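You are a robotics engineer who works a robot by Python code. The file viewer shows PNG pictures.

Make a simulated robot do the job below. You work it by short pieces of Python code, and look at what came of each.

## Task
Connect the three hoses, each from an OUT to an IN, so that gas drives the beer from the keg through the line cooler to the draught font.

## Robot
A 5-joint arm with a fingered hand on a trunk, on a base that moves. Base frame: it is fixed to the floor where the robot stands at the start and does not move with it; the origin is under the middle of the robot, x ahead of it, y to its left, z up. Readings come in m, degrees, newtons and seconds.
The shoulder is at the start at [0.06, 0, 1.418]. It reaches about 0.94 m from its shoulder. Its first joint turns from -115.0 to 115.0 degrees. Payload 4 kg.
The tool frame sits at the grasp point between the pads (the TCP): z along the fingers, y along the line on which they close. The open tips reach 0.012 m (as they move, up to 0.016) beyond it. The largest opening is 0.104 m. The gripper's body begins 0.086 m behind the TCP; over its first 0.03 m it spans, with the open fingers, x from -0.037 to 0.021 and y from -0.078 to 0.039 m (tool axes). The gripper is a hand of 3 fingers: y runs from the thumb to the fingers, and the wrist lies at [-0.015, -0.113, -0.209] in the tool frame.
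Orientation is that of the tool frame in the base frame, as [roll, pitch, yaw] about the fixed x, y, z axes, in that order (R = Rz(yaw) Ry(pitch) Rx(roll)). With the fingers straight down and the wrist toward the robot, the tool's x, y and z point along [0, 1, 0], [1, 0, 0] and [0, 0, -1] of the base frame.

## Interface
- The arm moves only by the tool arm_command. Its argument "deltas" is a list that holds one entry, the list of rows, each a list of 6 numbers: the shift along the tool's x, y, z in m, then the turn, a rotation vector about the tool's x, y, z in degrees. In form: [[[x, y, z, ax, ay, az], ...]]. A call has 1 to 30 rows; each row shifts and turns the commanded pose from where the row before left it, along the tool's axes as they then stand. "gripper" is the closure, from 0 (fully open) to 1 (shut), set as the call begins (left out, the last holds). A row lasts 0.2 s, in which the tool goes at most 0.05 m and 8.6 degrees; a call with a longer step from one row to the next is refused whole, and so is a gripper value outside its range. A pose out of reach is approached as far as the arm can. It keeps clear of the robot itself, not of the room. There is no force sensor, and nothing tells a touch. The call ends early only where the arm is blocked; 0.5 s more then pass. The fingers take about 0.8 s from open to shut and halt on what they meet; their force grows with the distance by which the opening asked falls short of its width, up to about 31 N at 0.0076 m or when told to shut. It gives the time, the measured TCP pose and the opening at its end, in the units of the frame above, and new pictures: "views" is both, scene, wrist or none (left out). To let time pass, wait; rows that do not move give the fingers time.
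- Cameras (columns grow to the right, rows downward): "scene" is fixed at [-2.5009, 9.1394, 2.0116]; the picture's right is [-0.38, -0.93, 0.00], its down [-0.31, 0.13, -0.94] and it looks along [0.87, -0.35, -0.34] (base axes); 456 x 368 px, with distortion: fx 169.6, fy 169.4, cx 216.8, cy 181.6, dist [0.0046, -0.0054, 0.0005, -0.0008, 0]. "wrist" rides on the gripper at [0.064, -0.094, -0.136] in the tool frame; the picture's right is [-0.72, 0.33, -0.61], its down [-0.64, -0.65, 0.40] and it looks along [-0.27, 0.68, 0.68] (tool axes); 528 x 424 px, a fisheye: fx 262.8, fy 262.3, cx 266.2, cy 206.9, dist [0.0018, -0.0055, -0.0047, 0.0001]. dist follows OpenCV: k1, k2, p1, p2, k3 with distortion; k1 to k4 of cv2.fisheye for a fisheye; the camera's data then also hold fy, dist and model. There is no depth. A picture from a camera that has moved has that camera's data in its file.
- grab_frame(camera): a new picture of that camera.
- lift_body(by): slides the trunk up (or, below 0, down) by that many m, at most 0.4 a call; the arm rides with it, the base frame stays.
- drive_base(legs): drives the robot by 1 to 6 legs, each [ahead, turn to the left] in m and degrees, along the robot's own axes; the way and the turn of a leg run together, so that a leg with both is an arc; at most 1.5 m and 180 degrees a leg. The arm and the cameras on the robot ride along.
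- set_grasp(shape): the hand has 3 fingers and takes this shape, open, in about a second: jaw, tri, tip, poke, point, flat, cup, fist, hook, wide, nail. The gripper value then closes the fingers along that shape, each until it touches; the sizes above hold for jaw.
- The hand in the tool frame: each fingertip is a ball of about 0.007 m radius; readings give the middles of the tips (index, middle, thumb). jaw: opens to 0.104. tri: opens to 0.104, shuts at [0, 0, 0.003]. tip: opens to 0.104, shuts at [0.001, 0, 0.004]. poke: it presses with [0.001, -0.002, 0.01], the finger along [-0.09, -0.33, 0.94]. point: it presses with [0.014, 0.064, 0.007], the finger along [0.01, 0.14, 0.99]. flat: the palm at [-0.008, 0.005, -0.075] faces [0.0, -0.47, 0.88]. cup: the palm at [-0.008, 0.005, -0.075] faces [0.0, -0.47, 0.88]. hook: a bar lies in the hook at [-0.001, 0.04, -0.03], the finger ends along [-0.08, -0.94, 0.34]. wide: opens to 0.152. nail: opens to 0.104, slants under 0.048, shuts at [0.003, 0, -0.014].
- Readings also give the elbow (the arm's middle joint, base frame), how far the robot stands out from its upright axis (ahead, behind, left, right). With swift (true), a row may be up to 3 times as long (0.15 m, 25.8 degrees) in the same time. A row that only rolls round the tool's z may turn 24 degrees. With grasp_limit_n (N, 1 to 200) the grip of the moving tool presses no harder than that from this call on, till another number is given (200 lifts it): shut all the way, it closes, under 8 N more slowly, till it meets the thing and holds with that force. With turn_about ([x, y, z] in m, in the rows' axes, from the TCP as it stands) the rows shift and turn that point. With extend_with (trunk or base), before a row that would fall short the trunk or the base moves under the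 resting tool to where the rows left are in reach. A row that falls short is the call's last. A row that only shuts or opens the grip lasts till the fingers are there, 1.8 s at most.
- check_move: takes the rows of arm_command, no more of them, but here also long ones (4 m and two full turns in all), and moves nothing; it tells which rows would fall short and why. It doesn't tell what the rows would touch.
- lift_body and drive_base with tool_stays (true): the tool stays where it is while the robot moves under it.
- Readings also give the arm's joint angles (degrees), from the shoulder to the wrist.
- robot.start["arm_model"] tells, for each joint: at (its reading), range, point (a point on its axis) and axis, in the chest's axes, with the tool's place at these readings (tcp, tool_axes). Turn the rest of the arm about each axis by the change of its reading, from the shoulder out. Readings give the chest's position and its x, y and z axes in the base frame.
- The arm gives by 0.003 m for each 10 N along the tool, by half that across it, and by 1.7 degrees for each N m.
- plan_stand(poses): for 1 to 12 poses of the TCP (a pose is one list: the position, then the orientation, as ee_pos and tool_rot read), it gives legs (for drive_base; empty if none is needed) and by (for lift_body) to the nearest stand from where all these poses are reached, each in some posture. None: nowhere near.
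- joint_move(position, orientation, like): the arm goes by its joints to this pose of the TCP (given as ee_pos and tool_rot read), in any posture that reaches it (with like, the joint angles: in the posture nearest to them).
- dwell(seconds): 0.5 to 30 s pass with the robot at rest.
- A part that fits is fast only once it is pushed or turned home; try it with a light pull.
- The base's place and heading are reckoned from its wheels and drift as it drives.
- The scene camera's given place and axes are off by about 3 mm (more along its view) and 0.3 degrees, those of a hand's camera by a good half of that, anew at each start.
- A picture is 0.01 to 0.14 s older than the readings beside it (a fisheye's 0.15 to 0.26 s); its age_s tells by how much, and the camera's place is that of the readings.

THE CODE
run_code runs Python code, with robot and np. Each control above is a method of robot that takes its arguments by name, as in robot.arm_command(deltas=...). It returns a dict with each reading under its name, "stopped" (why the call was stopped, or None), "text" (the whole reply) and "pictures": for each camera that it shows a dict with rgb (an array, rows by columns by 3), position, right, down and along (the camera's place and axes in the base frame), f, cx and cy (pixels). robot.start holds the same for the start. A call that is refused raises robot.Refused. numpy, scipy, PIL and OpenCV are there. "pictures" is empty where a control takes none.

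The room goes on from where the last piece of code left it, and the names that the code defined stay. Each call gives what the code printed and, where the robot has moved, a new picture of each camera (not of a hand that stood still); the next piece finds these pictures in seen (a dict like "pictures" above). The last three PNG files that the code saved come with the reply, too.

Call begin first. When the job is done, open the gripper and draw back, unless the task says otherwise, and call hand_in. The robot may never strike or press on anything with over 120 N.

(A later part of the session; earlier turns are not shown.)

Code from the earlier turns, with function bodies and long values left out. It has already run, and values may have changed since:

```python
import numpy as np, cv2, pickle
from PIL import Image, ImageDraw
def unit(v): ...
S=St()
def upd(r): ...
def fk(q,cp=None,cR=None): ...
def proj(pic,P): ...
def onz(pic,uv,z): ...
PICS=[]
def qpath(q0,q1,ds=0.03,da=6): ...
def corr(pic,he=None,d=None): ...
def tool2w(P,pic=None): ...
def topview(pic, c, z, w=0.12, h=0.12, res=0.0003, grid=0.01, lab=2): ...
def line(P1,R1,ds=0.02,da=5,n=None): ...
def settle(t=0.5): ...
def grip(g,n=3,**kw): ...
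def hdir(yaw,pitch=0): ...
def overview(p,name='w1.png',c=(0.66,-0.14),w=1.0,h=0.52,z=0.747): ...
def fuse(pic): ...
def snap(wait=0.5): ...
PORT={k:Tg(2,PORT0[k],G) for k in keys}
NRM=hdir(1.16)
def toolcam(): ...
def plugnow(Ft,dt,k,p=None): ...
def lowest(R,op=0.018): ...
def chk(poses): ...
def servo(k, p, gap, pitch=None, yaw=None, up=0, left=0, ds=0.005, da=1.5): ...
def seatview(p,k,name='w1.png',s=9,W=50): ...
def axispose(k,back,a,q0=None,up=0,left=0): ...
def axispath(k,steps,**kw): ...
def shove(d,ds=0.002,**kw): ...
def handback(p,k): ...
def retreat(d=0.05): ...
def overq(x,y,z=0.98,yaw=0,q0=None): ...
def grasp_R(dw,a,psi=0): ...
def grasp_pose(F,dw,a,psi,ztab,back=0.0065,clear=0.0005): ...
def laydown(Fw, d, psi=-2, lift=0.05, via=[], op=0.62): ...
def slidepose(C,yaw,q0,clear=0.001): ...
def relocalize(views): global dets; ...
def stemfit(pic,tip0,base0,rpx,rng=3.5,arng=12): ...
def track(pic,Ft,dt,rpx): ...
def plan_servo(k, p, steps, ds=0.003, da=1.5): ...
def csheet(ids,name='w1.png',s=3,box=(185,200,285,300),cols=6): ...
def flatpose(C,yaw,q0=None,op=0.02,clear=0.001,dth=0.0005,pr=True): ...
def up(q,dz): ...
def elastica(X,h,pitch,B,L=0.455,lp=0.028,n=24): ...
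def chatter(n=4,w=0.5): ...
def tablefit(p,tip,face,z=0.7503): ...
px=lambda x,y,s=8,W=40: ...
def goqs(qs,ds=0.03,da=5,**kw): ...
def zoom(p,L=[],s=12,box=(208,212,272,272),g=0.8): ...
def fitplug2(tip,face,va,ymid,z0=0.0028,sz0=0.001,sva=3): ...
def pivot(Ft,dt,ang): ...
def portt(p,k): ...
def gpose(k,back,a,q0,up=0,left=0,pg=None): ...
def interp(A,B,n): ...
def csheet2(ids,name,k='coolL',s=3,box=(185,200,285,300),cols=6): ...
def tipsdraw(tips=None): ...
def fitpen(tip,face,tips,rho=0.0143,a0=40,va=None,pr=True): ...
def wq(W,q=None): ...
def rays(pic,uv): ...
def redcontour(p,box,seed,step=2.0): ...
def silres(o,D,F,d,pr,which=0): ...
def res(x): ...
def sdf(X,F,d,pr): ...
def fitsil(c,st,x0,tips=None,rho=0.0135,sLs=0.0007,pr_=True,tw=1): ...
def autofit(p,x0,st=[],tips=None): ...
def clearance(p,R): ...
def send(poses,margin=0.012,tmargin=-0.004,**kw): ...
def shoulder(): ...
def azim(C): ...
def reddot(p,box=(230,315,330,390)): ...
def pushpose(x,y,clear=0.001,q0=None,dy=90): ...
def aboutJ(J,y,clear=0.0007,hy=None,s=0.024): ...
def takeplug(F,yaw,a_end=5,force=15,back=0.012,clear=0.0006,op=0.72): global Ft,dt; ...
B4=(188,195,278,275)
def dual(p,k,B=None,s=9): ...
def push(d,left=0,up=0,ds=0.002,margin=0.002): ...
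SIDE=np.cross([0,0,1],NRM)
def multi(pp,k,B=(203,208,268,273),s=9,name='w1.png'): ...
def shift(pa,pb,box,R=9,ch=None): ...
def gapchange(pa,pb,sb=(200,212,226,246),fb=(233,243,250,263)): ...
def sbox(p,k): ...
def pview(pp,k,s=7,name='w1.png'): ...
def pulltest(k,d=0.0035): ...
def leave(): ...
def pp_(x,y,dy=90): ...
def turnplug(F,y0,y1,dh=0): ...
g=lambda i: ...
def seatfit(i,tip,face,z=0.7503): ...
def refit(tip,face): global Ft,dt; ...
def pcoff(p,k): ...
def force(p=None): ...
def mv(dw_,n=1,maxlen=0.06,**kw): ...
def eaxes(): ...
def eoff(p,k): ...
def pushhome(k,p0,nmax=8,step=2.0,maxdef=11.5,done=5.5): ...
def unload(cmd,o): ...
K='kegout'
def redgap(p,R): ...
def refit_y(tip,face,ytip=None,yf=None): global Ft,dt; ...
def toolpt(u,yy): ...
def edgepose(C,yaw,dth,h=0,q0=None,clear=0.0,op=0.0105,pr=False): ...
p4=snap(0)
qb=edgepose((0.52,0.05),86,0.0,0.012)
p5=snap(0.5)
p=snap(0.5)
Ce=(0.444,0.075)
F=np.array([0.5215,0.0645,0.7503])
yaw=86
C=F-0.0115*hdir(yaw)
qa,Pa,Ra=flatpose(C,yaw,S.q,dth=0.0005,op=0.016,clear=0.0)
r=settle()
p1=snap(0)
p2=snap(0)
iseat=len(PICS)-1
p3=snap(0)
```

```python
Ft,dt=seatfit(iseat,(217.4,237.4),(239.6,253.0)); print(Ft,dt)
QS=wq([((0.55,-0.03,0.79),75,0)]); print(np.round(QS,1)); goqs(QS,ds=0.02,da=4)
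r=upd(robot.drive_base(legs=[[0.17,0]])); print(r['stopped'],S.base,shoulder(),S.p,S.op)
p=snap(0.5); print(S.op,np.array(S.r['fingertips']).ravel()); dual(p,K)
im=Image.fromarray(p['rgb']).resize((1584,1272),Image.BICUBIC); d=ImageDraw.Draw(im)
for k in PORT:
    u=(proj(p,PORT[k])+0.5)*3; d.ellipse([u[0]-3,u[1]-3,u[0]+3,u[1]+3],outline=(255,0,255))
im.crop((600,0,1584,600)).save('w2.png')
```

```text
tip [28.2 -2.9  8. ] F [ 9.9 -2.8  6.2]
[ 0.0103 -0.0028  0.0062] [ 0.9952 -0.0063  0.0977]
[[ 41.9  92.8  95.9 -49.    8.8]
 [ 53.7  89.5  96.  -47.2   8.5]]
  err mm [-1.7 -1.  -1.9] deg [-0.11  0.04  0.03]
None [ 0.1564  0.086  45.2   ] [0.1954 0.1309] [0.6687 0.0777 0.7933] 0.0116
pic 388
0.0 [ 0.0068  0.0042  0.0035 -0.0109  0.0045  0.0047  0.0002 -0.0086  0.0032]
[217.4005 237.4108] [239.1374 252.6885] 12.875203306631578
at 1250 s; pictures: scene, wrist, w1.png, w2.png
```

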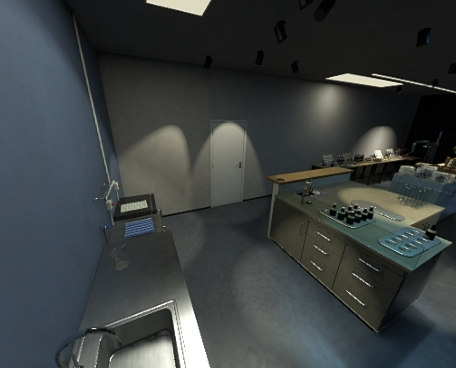

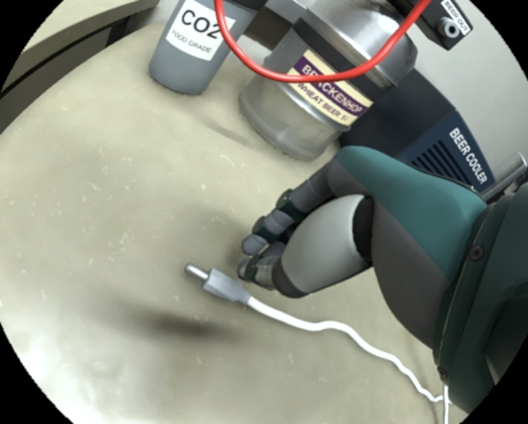

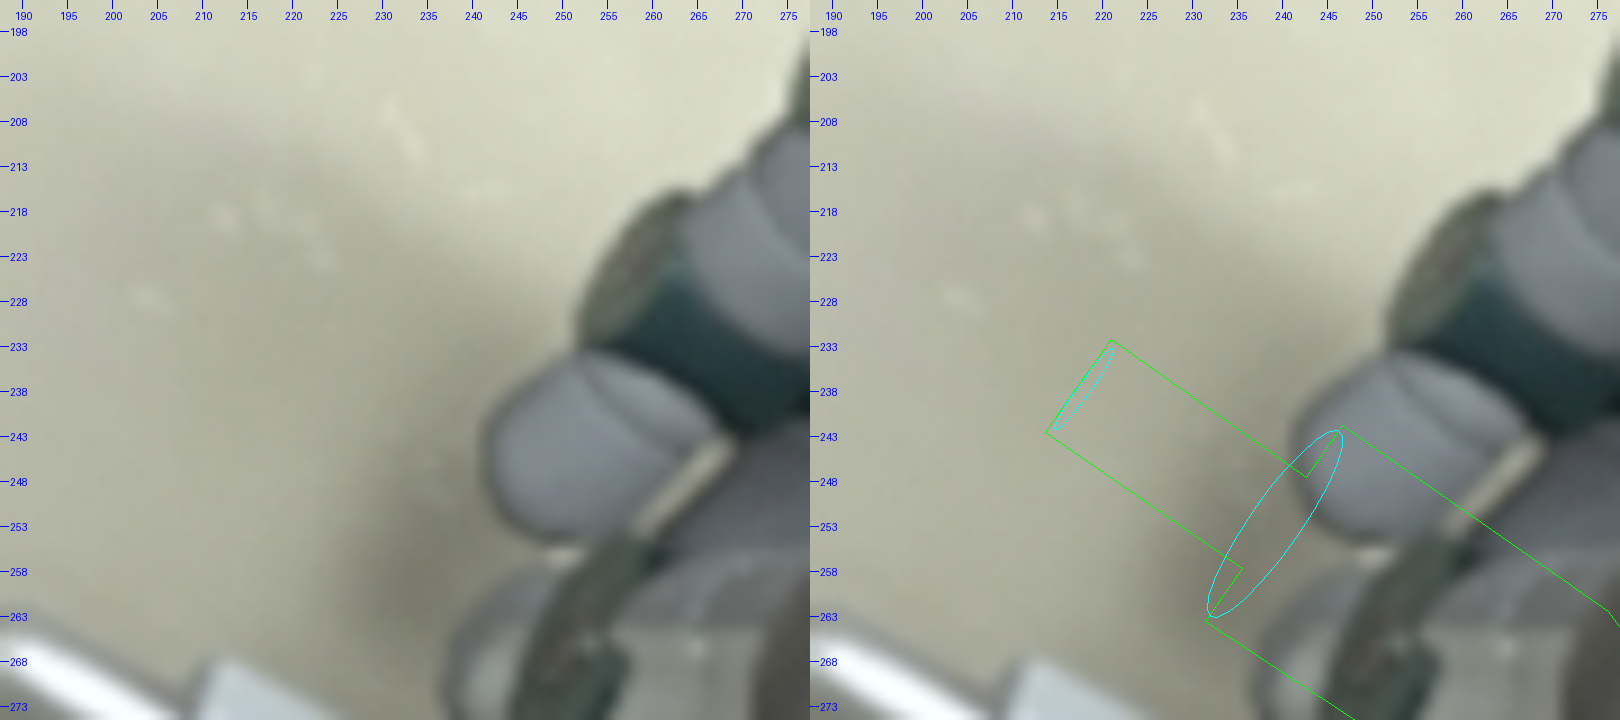

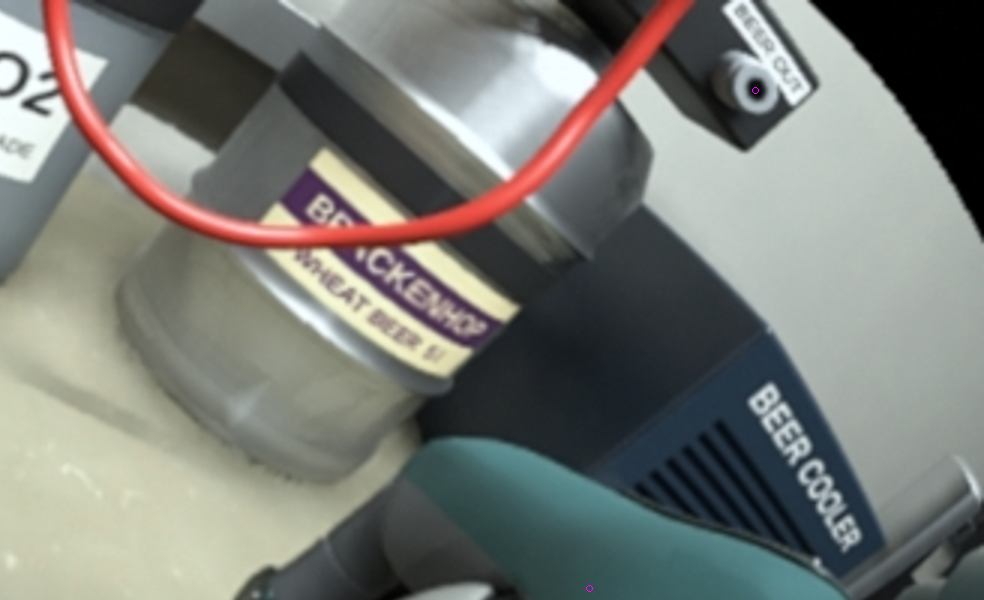

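```python
Image.fromarray(topview(p,(0.665,0.08),0.7503,0.10,0.10,0.000125,0.01,1)).save('w1.png'); grip(0.7,3); print(azim((0.665,0.075)))
```

```text
opening 0.03 [ 0.0052  0.0235  0.004  -0.0111  0.0229  0.0047 -0.0001 -0.0226  0.003 ]
-6.410690241715327
at 1253 s; pictures: scene, wrist, w1.png
```

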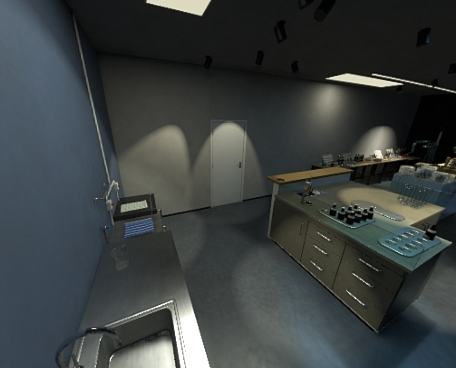

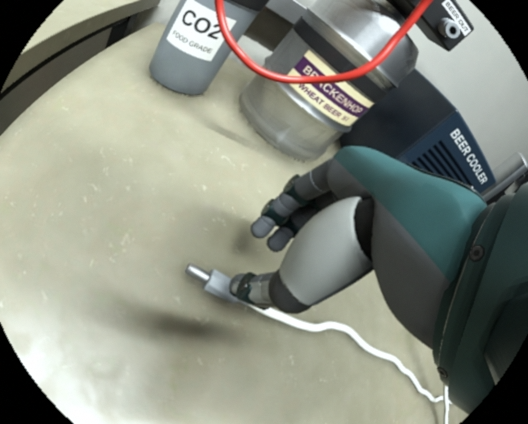

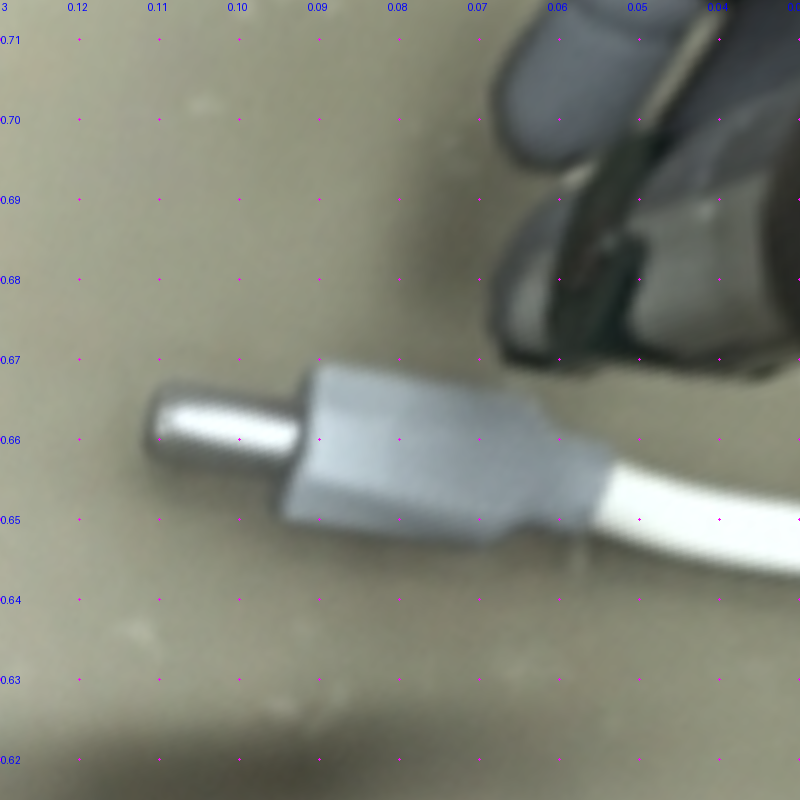

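```python
p=takeplug((0.660,0.0925),82,a_end=6.5,clear=-0.0008); iseat=len(PICS)-2
def gsum():
    f=np.array(S.r['fingertips']); return round(((f[0,1]+f[1,1])/2-f[2,1])*1000,1), round(((f[0,1]+f[1,1])/2+f[2,1])*500,1)
print(gsum())
Image.fromarray(np.hstack([zoom(corr(fuse(PICS[i])),[],9,B4,0.7) for i in (iseat,iseat+1)])).save('w1.png')
```

```text
[ 52.7  94.9  88.7 -41.5   0.5] a 0.3 cost 0.0 tips z [0.0078 0.0075 0.008 ]
  err mm [-0.3 -1.3 -0.2] deg [ 0.17 -0.18 -0.21]
  err mm [-0.4 -0.1 -0.5] deg [0.06 0.54 0.3 ]
tips z [0.749  0.749  0.7496]
opening 0.0154 [ 0.0063  0.0144  0.0039 -0.0108  0.0128  0.0046  0.0002 -0.0159  0.003 ]
pic 389
[ 53.4  96.4  88.4 -45.4   9.4] a 6.1 cost 0.0 tips z [0.0082 0.0062 0.0065]
  err mm [0.1 0.5 0.4] deg [ 0.04 -0.28  0.11]
tips z [0.7505 0.7479 0.7489]
opening 0.0139 [ 0.0062  0.0131  0.0024 -0.0108  0.0128  0.0046  0.0002 -0.0152  0.003 ]
pic 390
pic 391
0.0136 [ 0.0062  0.0131  0.0024 -0.0108  0.0128  0.0046  0.0002 -0.0152  0.003 ]
(np.float64(28.2), np.float64(-1.1))
at 1261 s; pictures: scene, wrist, w1.png
```

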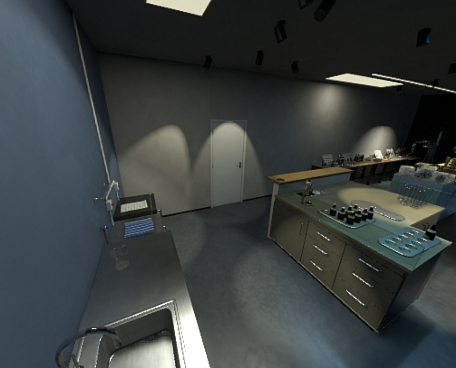

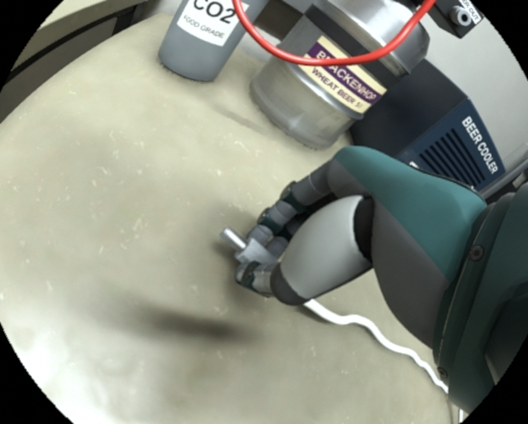

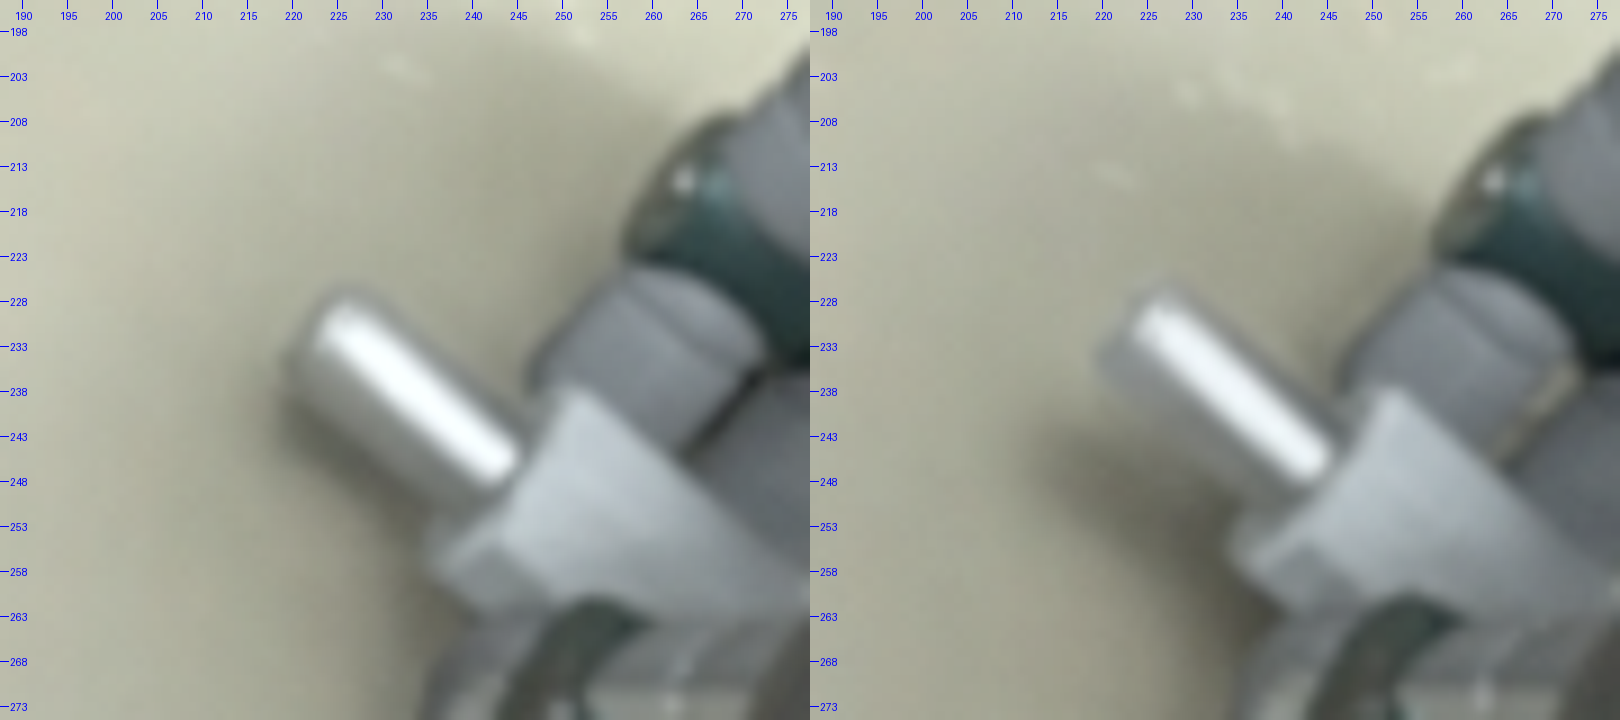

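```python
Ft,dt=seatfit(iseat,(222.5,231.0),(243.0,248.3)); print(Ft,dt,toolpt((222.5,231.0),-0.0005)*1000,toolpt((243.0,248.3),-0.0011)*1000)
pa=corr(fuse(PICS[-1]))
grip(1,3,grasp_limit_n=20); print(gsum()); pb=snap(0); pc=snap(4.0); print(gsum(),shift(pa,pb,(216,224,250,262),5),shift(pb,pc,(216,224,250,262),5))
dual(pc,K)
```

```text
tip [28.   2.2  5.9] F [10.1  0.4  3.9]
[0.0102 0.0004 0.0039] [0.9882 0.1041 0.1122] [28.9691 -0.5     1.905 ] [10.9266 -1.1     1.7345]
opening 0.0119 [ 0.0076  0.0128  0.0031 -0.011   0.0127  0.0044  0.0009 -0.0137  0.0036]
(np.float64(26.4), np.float64(-0.5))
pic 392
pic 393
(np.float64(25.9), np.float64(-0.8)) (array([ 0.25, -0.25]), np.float32(0.9922715)) (array([-0.5 ,  0.25]), np.float32(0.9922393))
[222.4995 231.0126] [242.9156 248.2407] 8.739999514770737
at 1266 s; pictures: scene, wrist, w1.png
```

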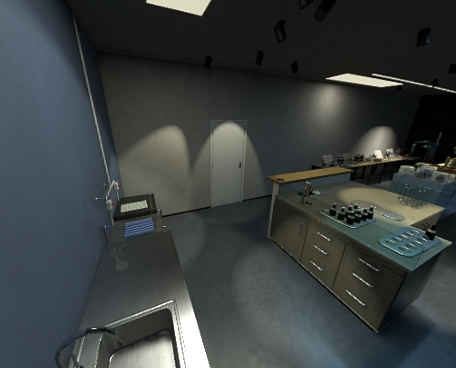

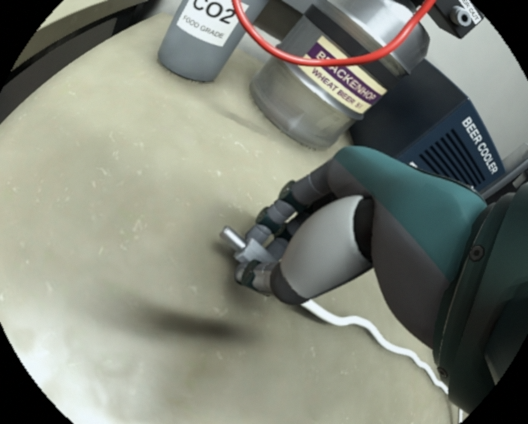

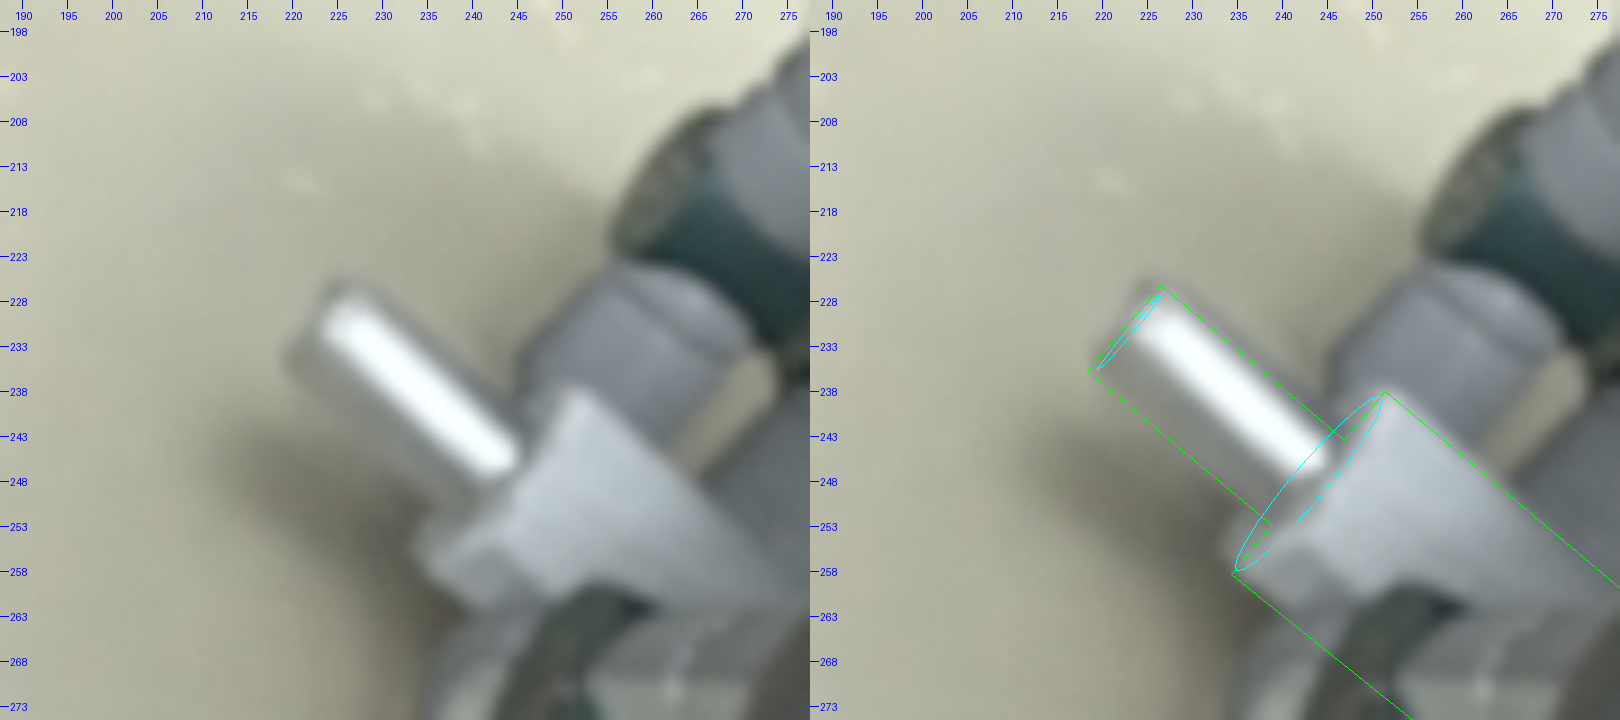

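```python
T_,F_=toolpt((222.4,231.0),0.0009),toolpt((242.8,248.2),-0.0002); dt=unit(T_-F_); Ft=T_-0.018*dt; print(Ft,dt)
Fe=PORT[K]-NRM*0.033+[0,0,0.002]
W=[((0.68,0.07,0.84),68,0),((0.70,0.05,0.92),46,0),((0.73,0.025,0.99),20,0),((0.77,-0.002,1.023),4,0),(Fe,1.4,0)]
QS=wq(W); print(np.round(QS,1))
poses=sum([qpath(a,b,0.02,4.5) for a,b in zip(QS[:-1],QS[1:])],[]); print(len(poses), np.array([clearance(*P_) for P_ in poses]).min(0), min(redgap(*P_)[0] for P_ in poses), poses[-1][1][:,0])
send(poses); p=snap(0.5); print(gsum()); dual(p,K)
```

```text
[ 0.0106 -0.0002  0.0031] [0.9968 0.0611 0.0507]
[[ 53.3  92.9  92.5 -46.3   9.4]
 [ 55.6  77.9  94.  -14.8   9.6]
 [ 58.5  68.3  90.2  12.8  29.3]
 [ 60.8  60.8  89.4  24.3  53.2]
 [ 62.1  60.5  82.   32.7  67.9]
 [ 61.1  68.9  63.5  42.9  71.6]]
25 [0.0397 0.0307] 0.0363 [0.996  0.0446 0.0768]
  err mm [1.2 1.9 1.3] deg [ 0.07  0.01 -0.06]
pic 394
(np.float64(27.0), np.float64(-1.5))
[222.3995 231.0126] [242.806  248.2161] 13.047449836687745
at 1272 s; pictures: scene, wrist, w1.png
```

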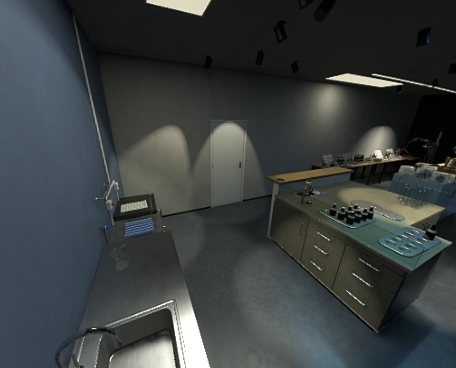

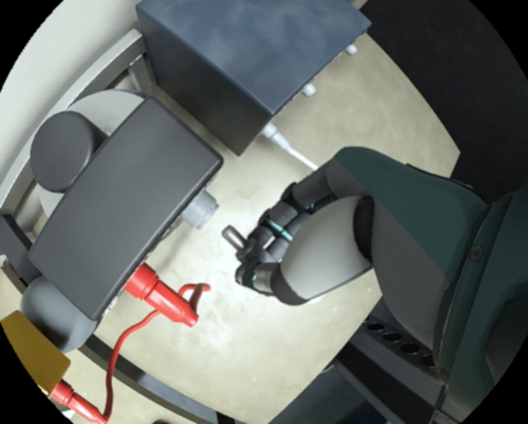

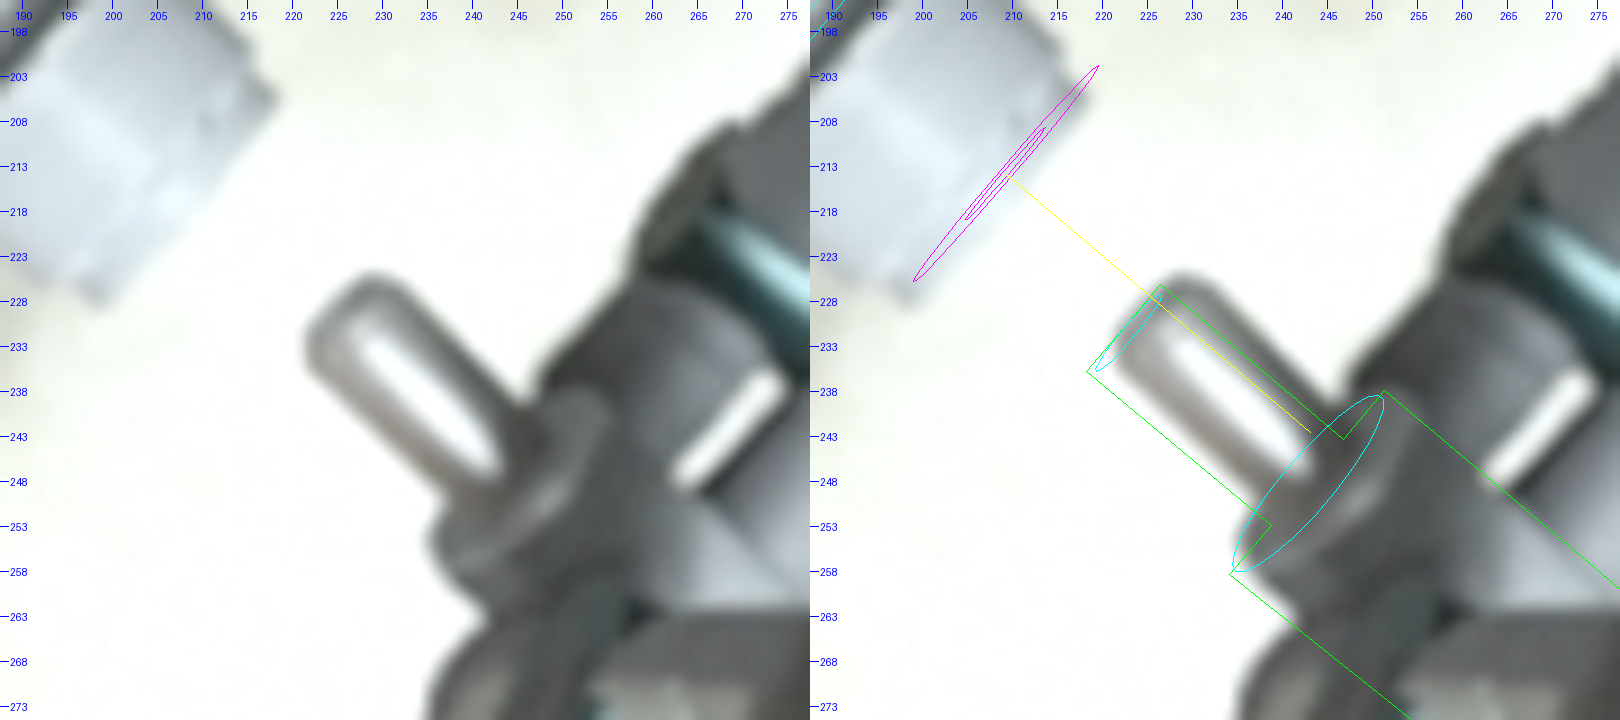

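```python
pb=snap(0); s_,c_=shift(p,pb,(218,222,240,246),6); print(s_,c_)
Pnew=onz(p,np.array([208.5,217.2]),PORT[K][2]); print(Pnew-PORT[K]); assert np.linalg.norm(Pnew-PORT[K])<0.005
PORT0=dict(PORT); dP=Pnew-PORT[K]
for k in PORT: PORT[k]=PORT[k]+dP
def lower():
    QS=wq([((0.77,-0.01,1.0),5,0),((0.73,-0.01,0.94),15,0),((0.70,0.0,0.86),40,0),((0.69,0.0,0.785),62,0)]); goqs(QS,ds=0.04,da=8,margin=0.005)
if np.linalg.norm(s_)>2.5 or c_<0.8:
    lower(); pc=snap(0); print('lowered',gsum())
    Image.fromarray(np.hstack([zoom(x,[],9,B4,0.7) for x in (pb,pc)])).save('w1.png')
else:
    refit_y(np.array([225.3,229.0])+s_,np.array([244.8,247.3])+s_*0.35); dual(pb,K)
```

```text
pic 395
[0.25 0.  ] 0.9919416
[-0.0011  0.002   0.    ]
tip [28.4  0.9 -0. ] F [10.4 -0.2  0.7] len 0.018
[ 0.0105 -0.0002  0.0007] [ 0.997  0.061 -0.043]
[225.549  229.0131] [244.8611 247.2873] 17.644635697769505
at 1276 s; pictures: w1.png
```

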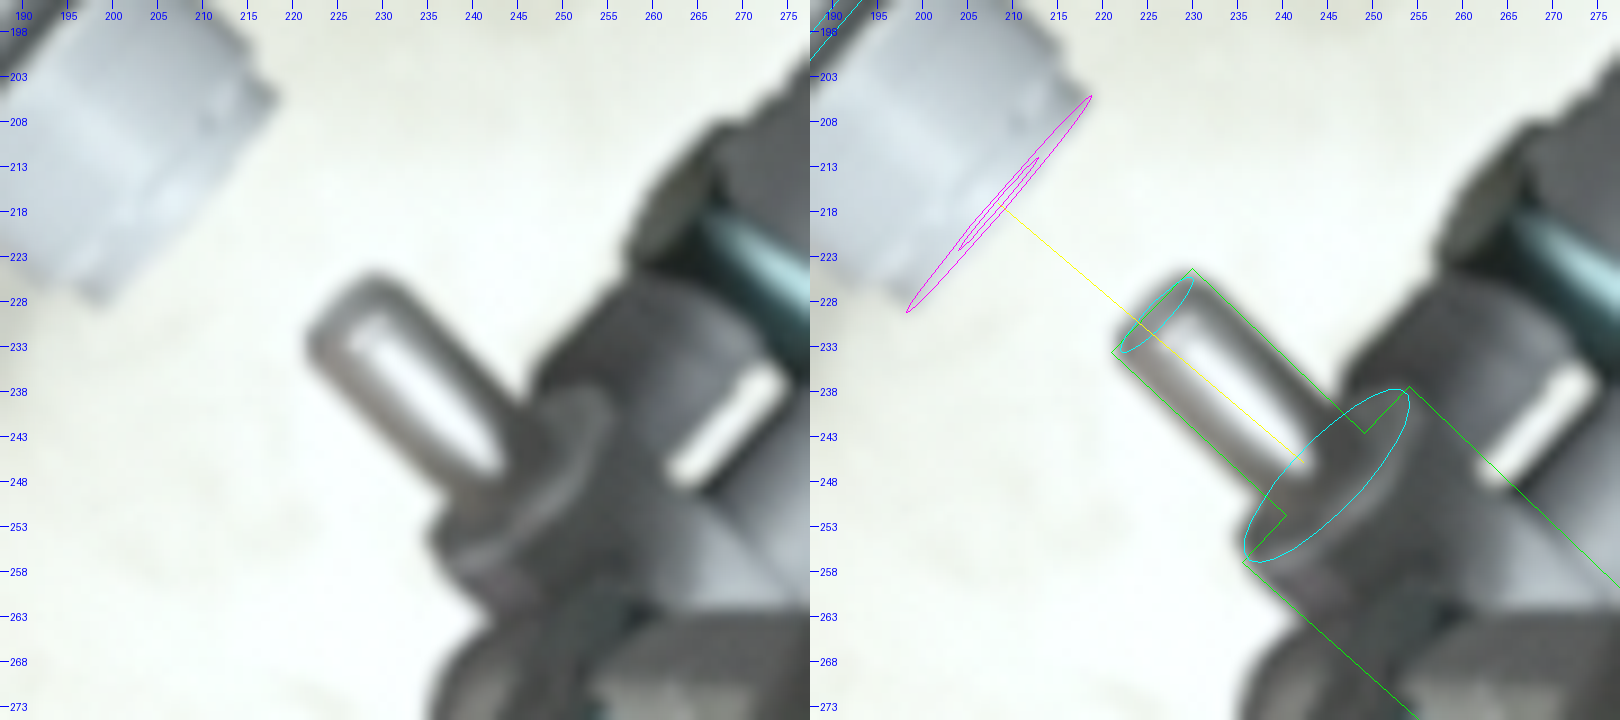

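```python
refit_y((225.4,229.0),(245.0,247.4),0.0001,-0.0007)
poses=plan_servo(K,pb,[(0.011,1.5,0,0,0.0025),(0.0035,1.5,0,0,0.0025)]); print(len(poses),np.array([clearance(*P_) for P_ in poses]).min(0),poses[-1][1][:,0])
send(poses,margin=0.005); pa=snap(0.5); print(shift(pb,pa,(224,228,242,246),4),gsum())
def tipoff(p,k):
    tip=p['tp']+p['tR']@(Ft+0.018*dt); d=tip-PORT[k]; return 'gap %.1f left %.1f up %.1f'%(-d@NRM*1000,d@SIDE*1000,d[2]*1000)
print(tipoff(pa,K)); dual(pa,K,B=(198,203,268,273),s=11)
```

```text
tip [28.8  0.1 -1.1] F [10.6 -0.7  0. ] len 0.0182
[ 0.0108 -0.0007  0.    ] [ 0.997  0.044 -0.06 ]
7 [0.032  0.2603] [0.9953 0.0963 0.0035]
  err mm [-0.3  0.2 -0.1] deg [ 0.07  0.01 -0.13]
pic 396
(array([0.75, 0.25]), np.float32(0.97314245)) (np.float64(26.1), np.float64(-1.0))
gap 4.5 left -1.7 up 2.9
[225.399  229.0131] [244.787  247.2143] 18.98547072616664
at 1283 s; pictures: scene, wrist, w1.png
```

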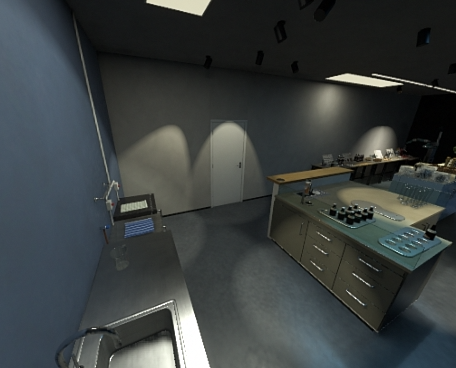

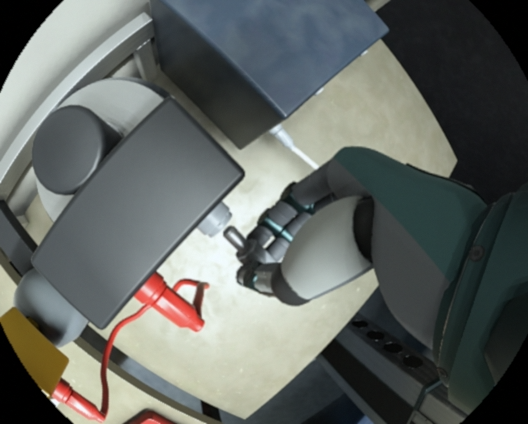

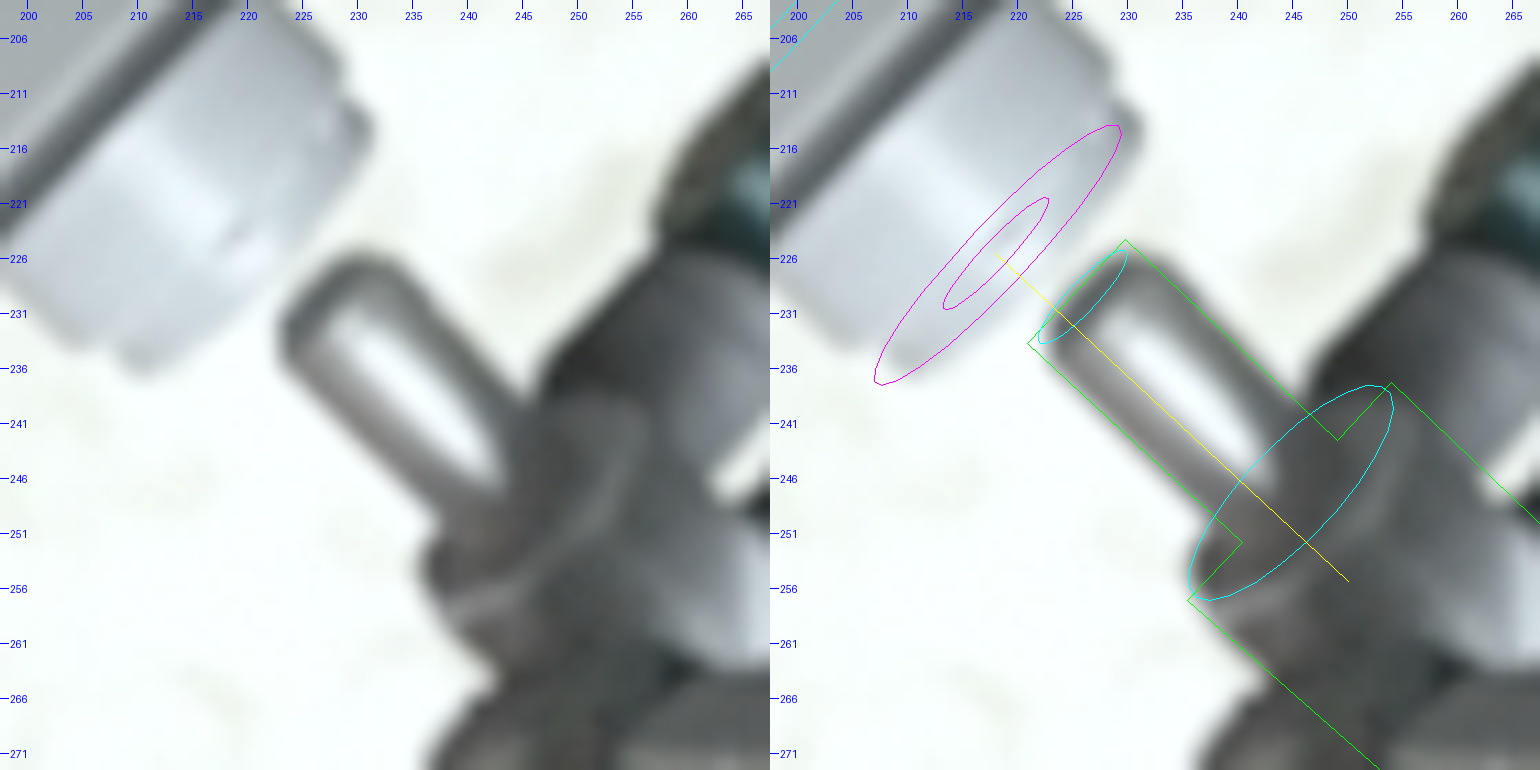

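```python
mv(SIDE*0.0008+NRM*0.001,1); pa=snap(0.5); mv(NRM*0.006,3); pb=snap(0.5)
gapchange(pa,pb,sb=sbox(pa,K),fb=(234,238,252,258)); multi([pa,pb],K); print(tipoff(pa,K),'|',tipoff(pb,K),gsum())
```

```text
pic 397
pic 398
socket moved along 5.7 lat 0.9 | plug along 1.8 lat 0.3 | deeper by 3.9 mm  (0.96 0.99)
gap 2.9 left -1.0 up 3.9 | gap -0.7 left -0.5 up 1.9 (np.float64(26.4), np.float64(-1.1))
at 1291 s; pictures: scene, wrist, w1.png
```

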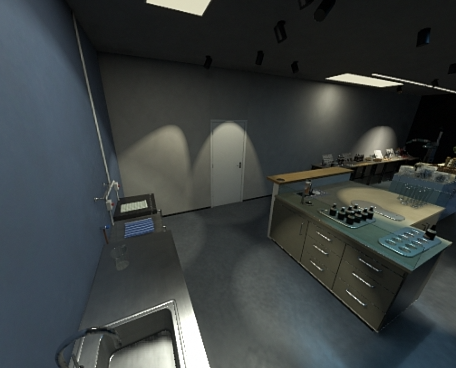

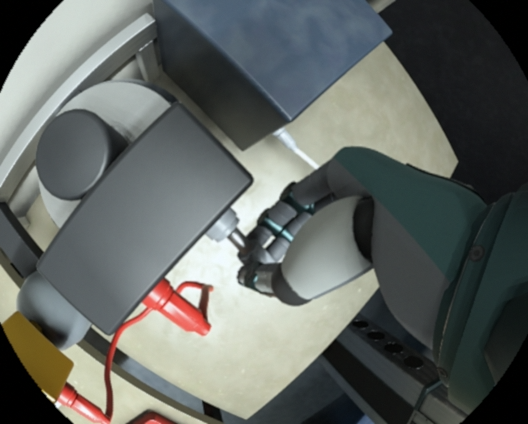

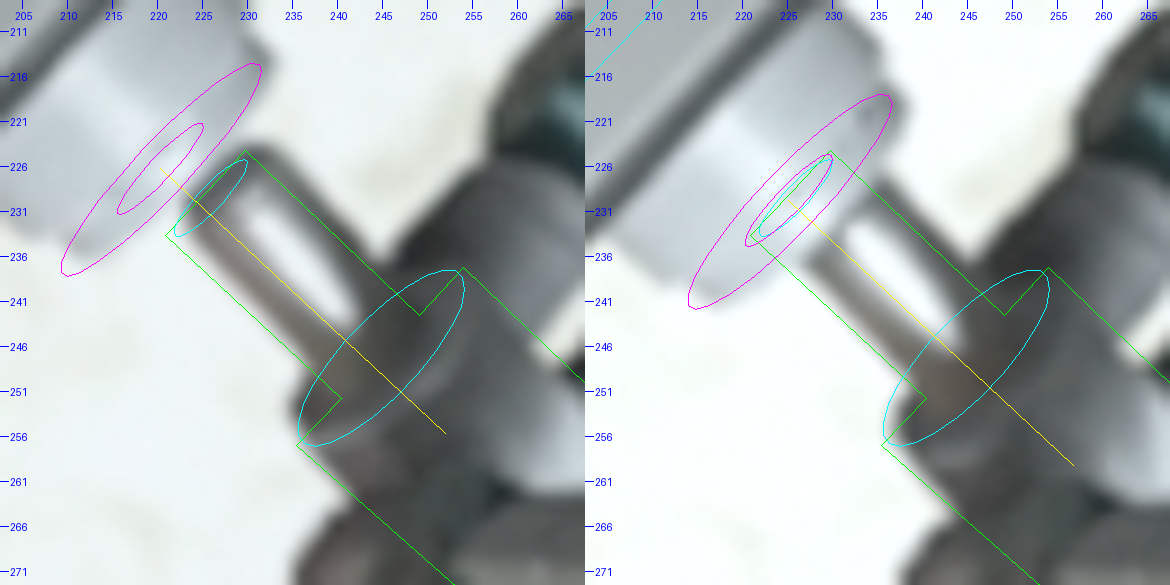

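```python
mv(-NRM*0.005,2); pa=snap(0); print(tipoff(pa,K),gsum(),np.array(S.r['fingertips']).ravel()); dual(pa,K,B=(208,208,268,273),s=13)
```

```text
pic 399
gap 0.8 left -0.0 up 3.0 (np.float64(26.8), np.float64(-1.1)) [ 0.0062  0.0134  0.003  -0.0114  0.0113  0.004   0.0026 -0.0145  0.0028]
[225.399  229.0131] [244.787  247.2143] 18.98547072616664
at 1296 s; pictures: scene, wrist, w1.png
```

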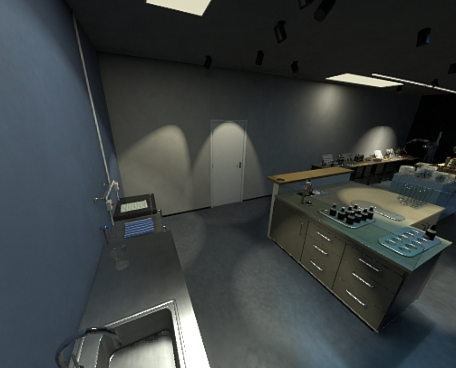

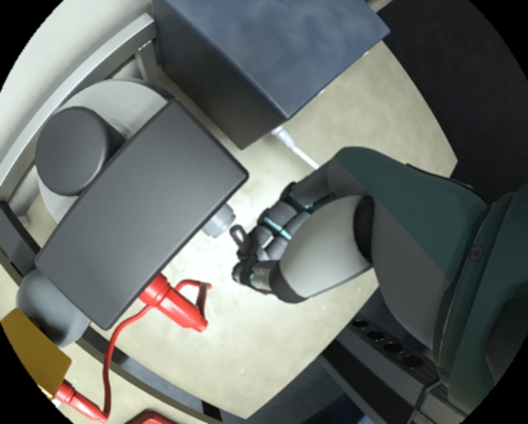

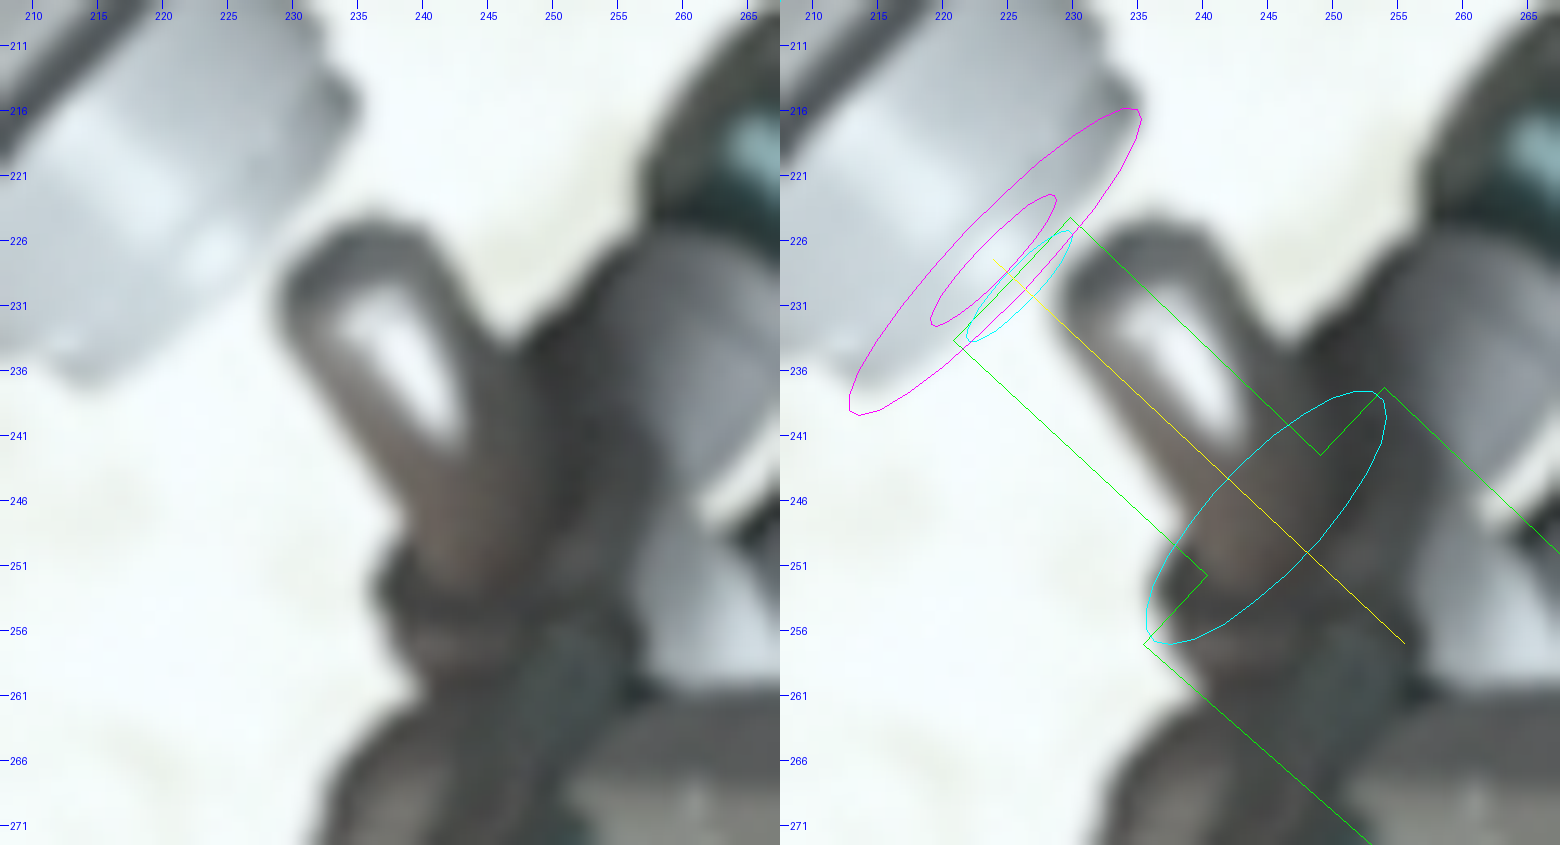

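```python
Ft=np.array([0.0104,-0.0028,0.0033]); dt=unit(np.array([0.995,0.0267,0.0966]))
mv(-NRM*0.03,1); lower(); p=snap(0); print(gsum(),S.op); dual(p,K)
```

```text
err mm [-0.4 -1.   2.7] deg [-0.13  0.08 -0.08]
pic 400
(np.float64(24.5), np.float64(-0.6)) 0.012
[219.7572 235.1954] [241.3324 251.35  ] 12.12653260236295
at 1304 s; pictures: scene, wrist, w1.png
```

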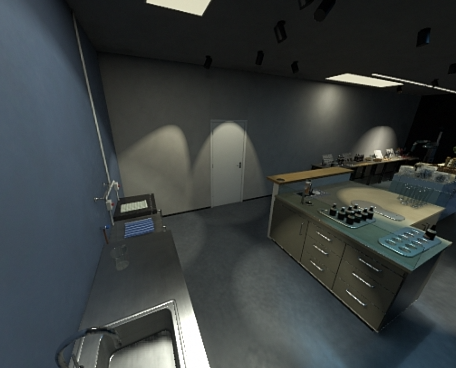

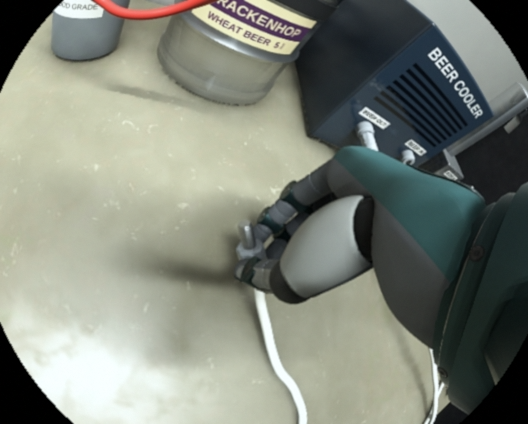

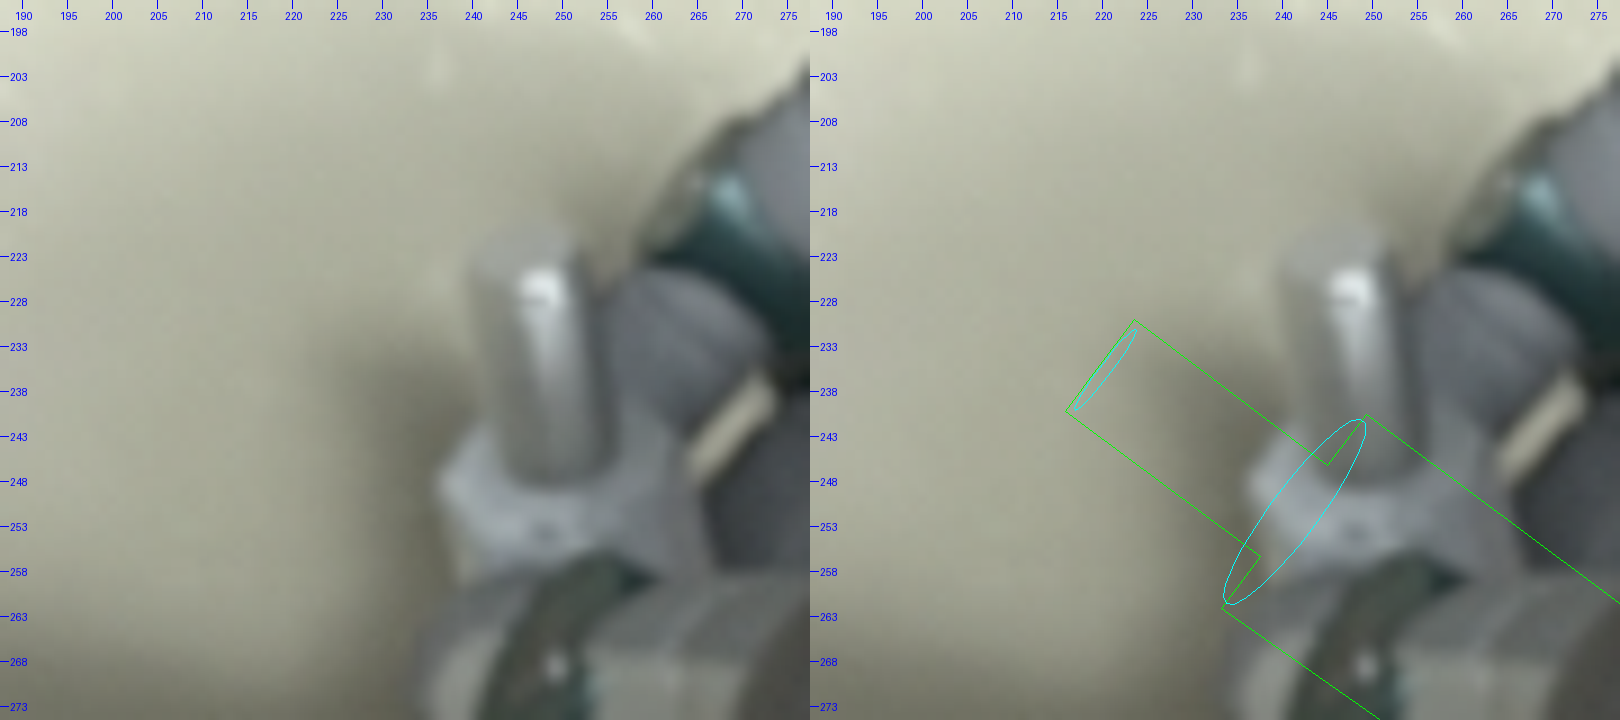

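```python
grip(1,2,grasp_limit_n=3); mv([0,0,-0.012],2); mv([0,0,-0.013],3); r=settle(); print('tips z',tool2w(r['fingertips'])[:,2],S.op)
grip(0.68,4); mv([0,0,0.03],2)
q2=overq(0.56,-0.02,1.02,yaw=10); goqs([S.q,up(S.q,0.08),q2]); p=snap(0.5); overview(p,c=(0.64,-0.14))
```

```text
opening 0.013 [ 0.0064  0.0143  0.0038 -0.0106  0.0112  0.0038  0.0006 -0.0145  0.0025]
tips z [0.7602 0.7591 0.7605] 0.0001
opening 0.0341 [ 0.0054  0.0245  0.0043 -0.0104  0.0238  0.0039  0.0002 -0.0246  0.0032]
  err mm [ 0.5  0.2 -0. ] deg [-0.  -0.  -0.1]
pic 401
at 1318 s; pictures: scene, wrist, w1.png
```

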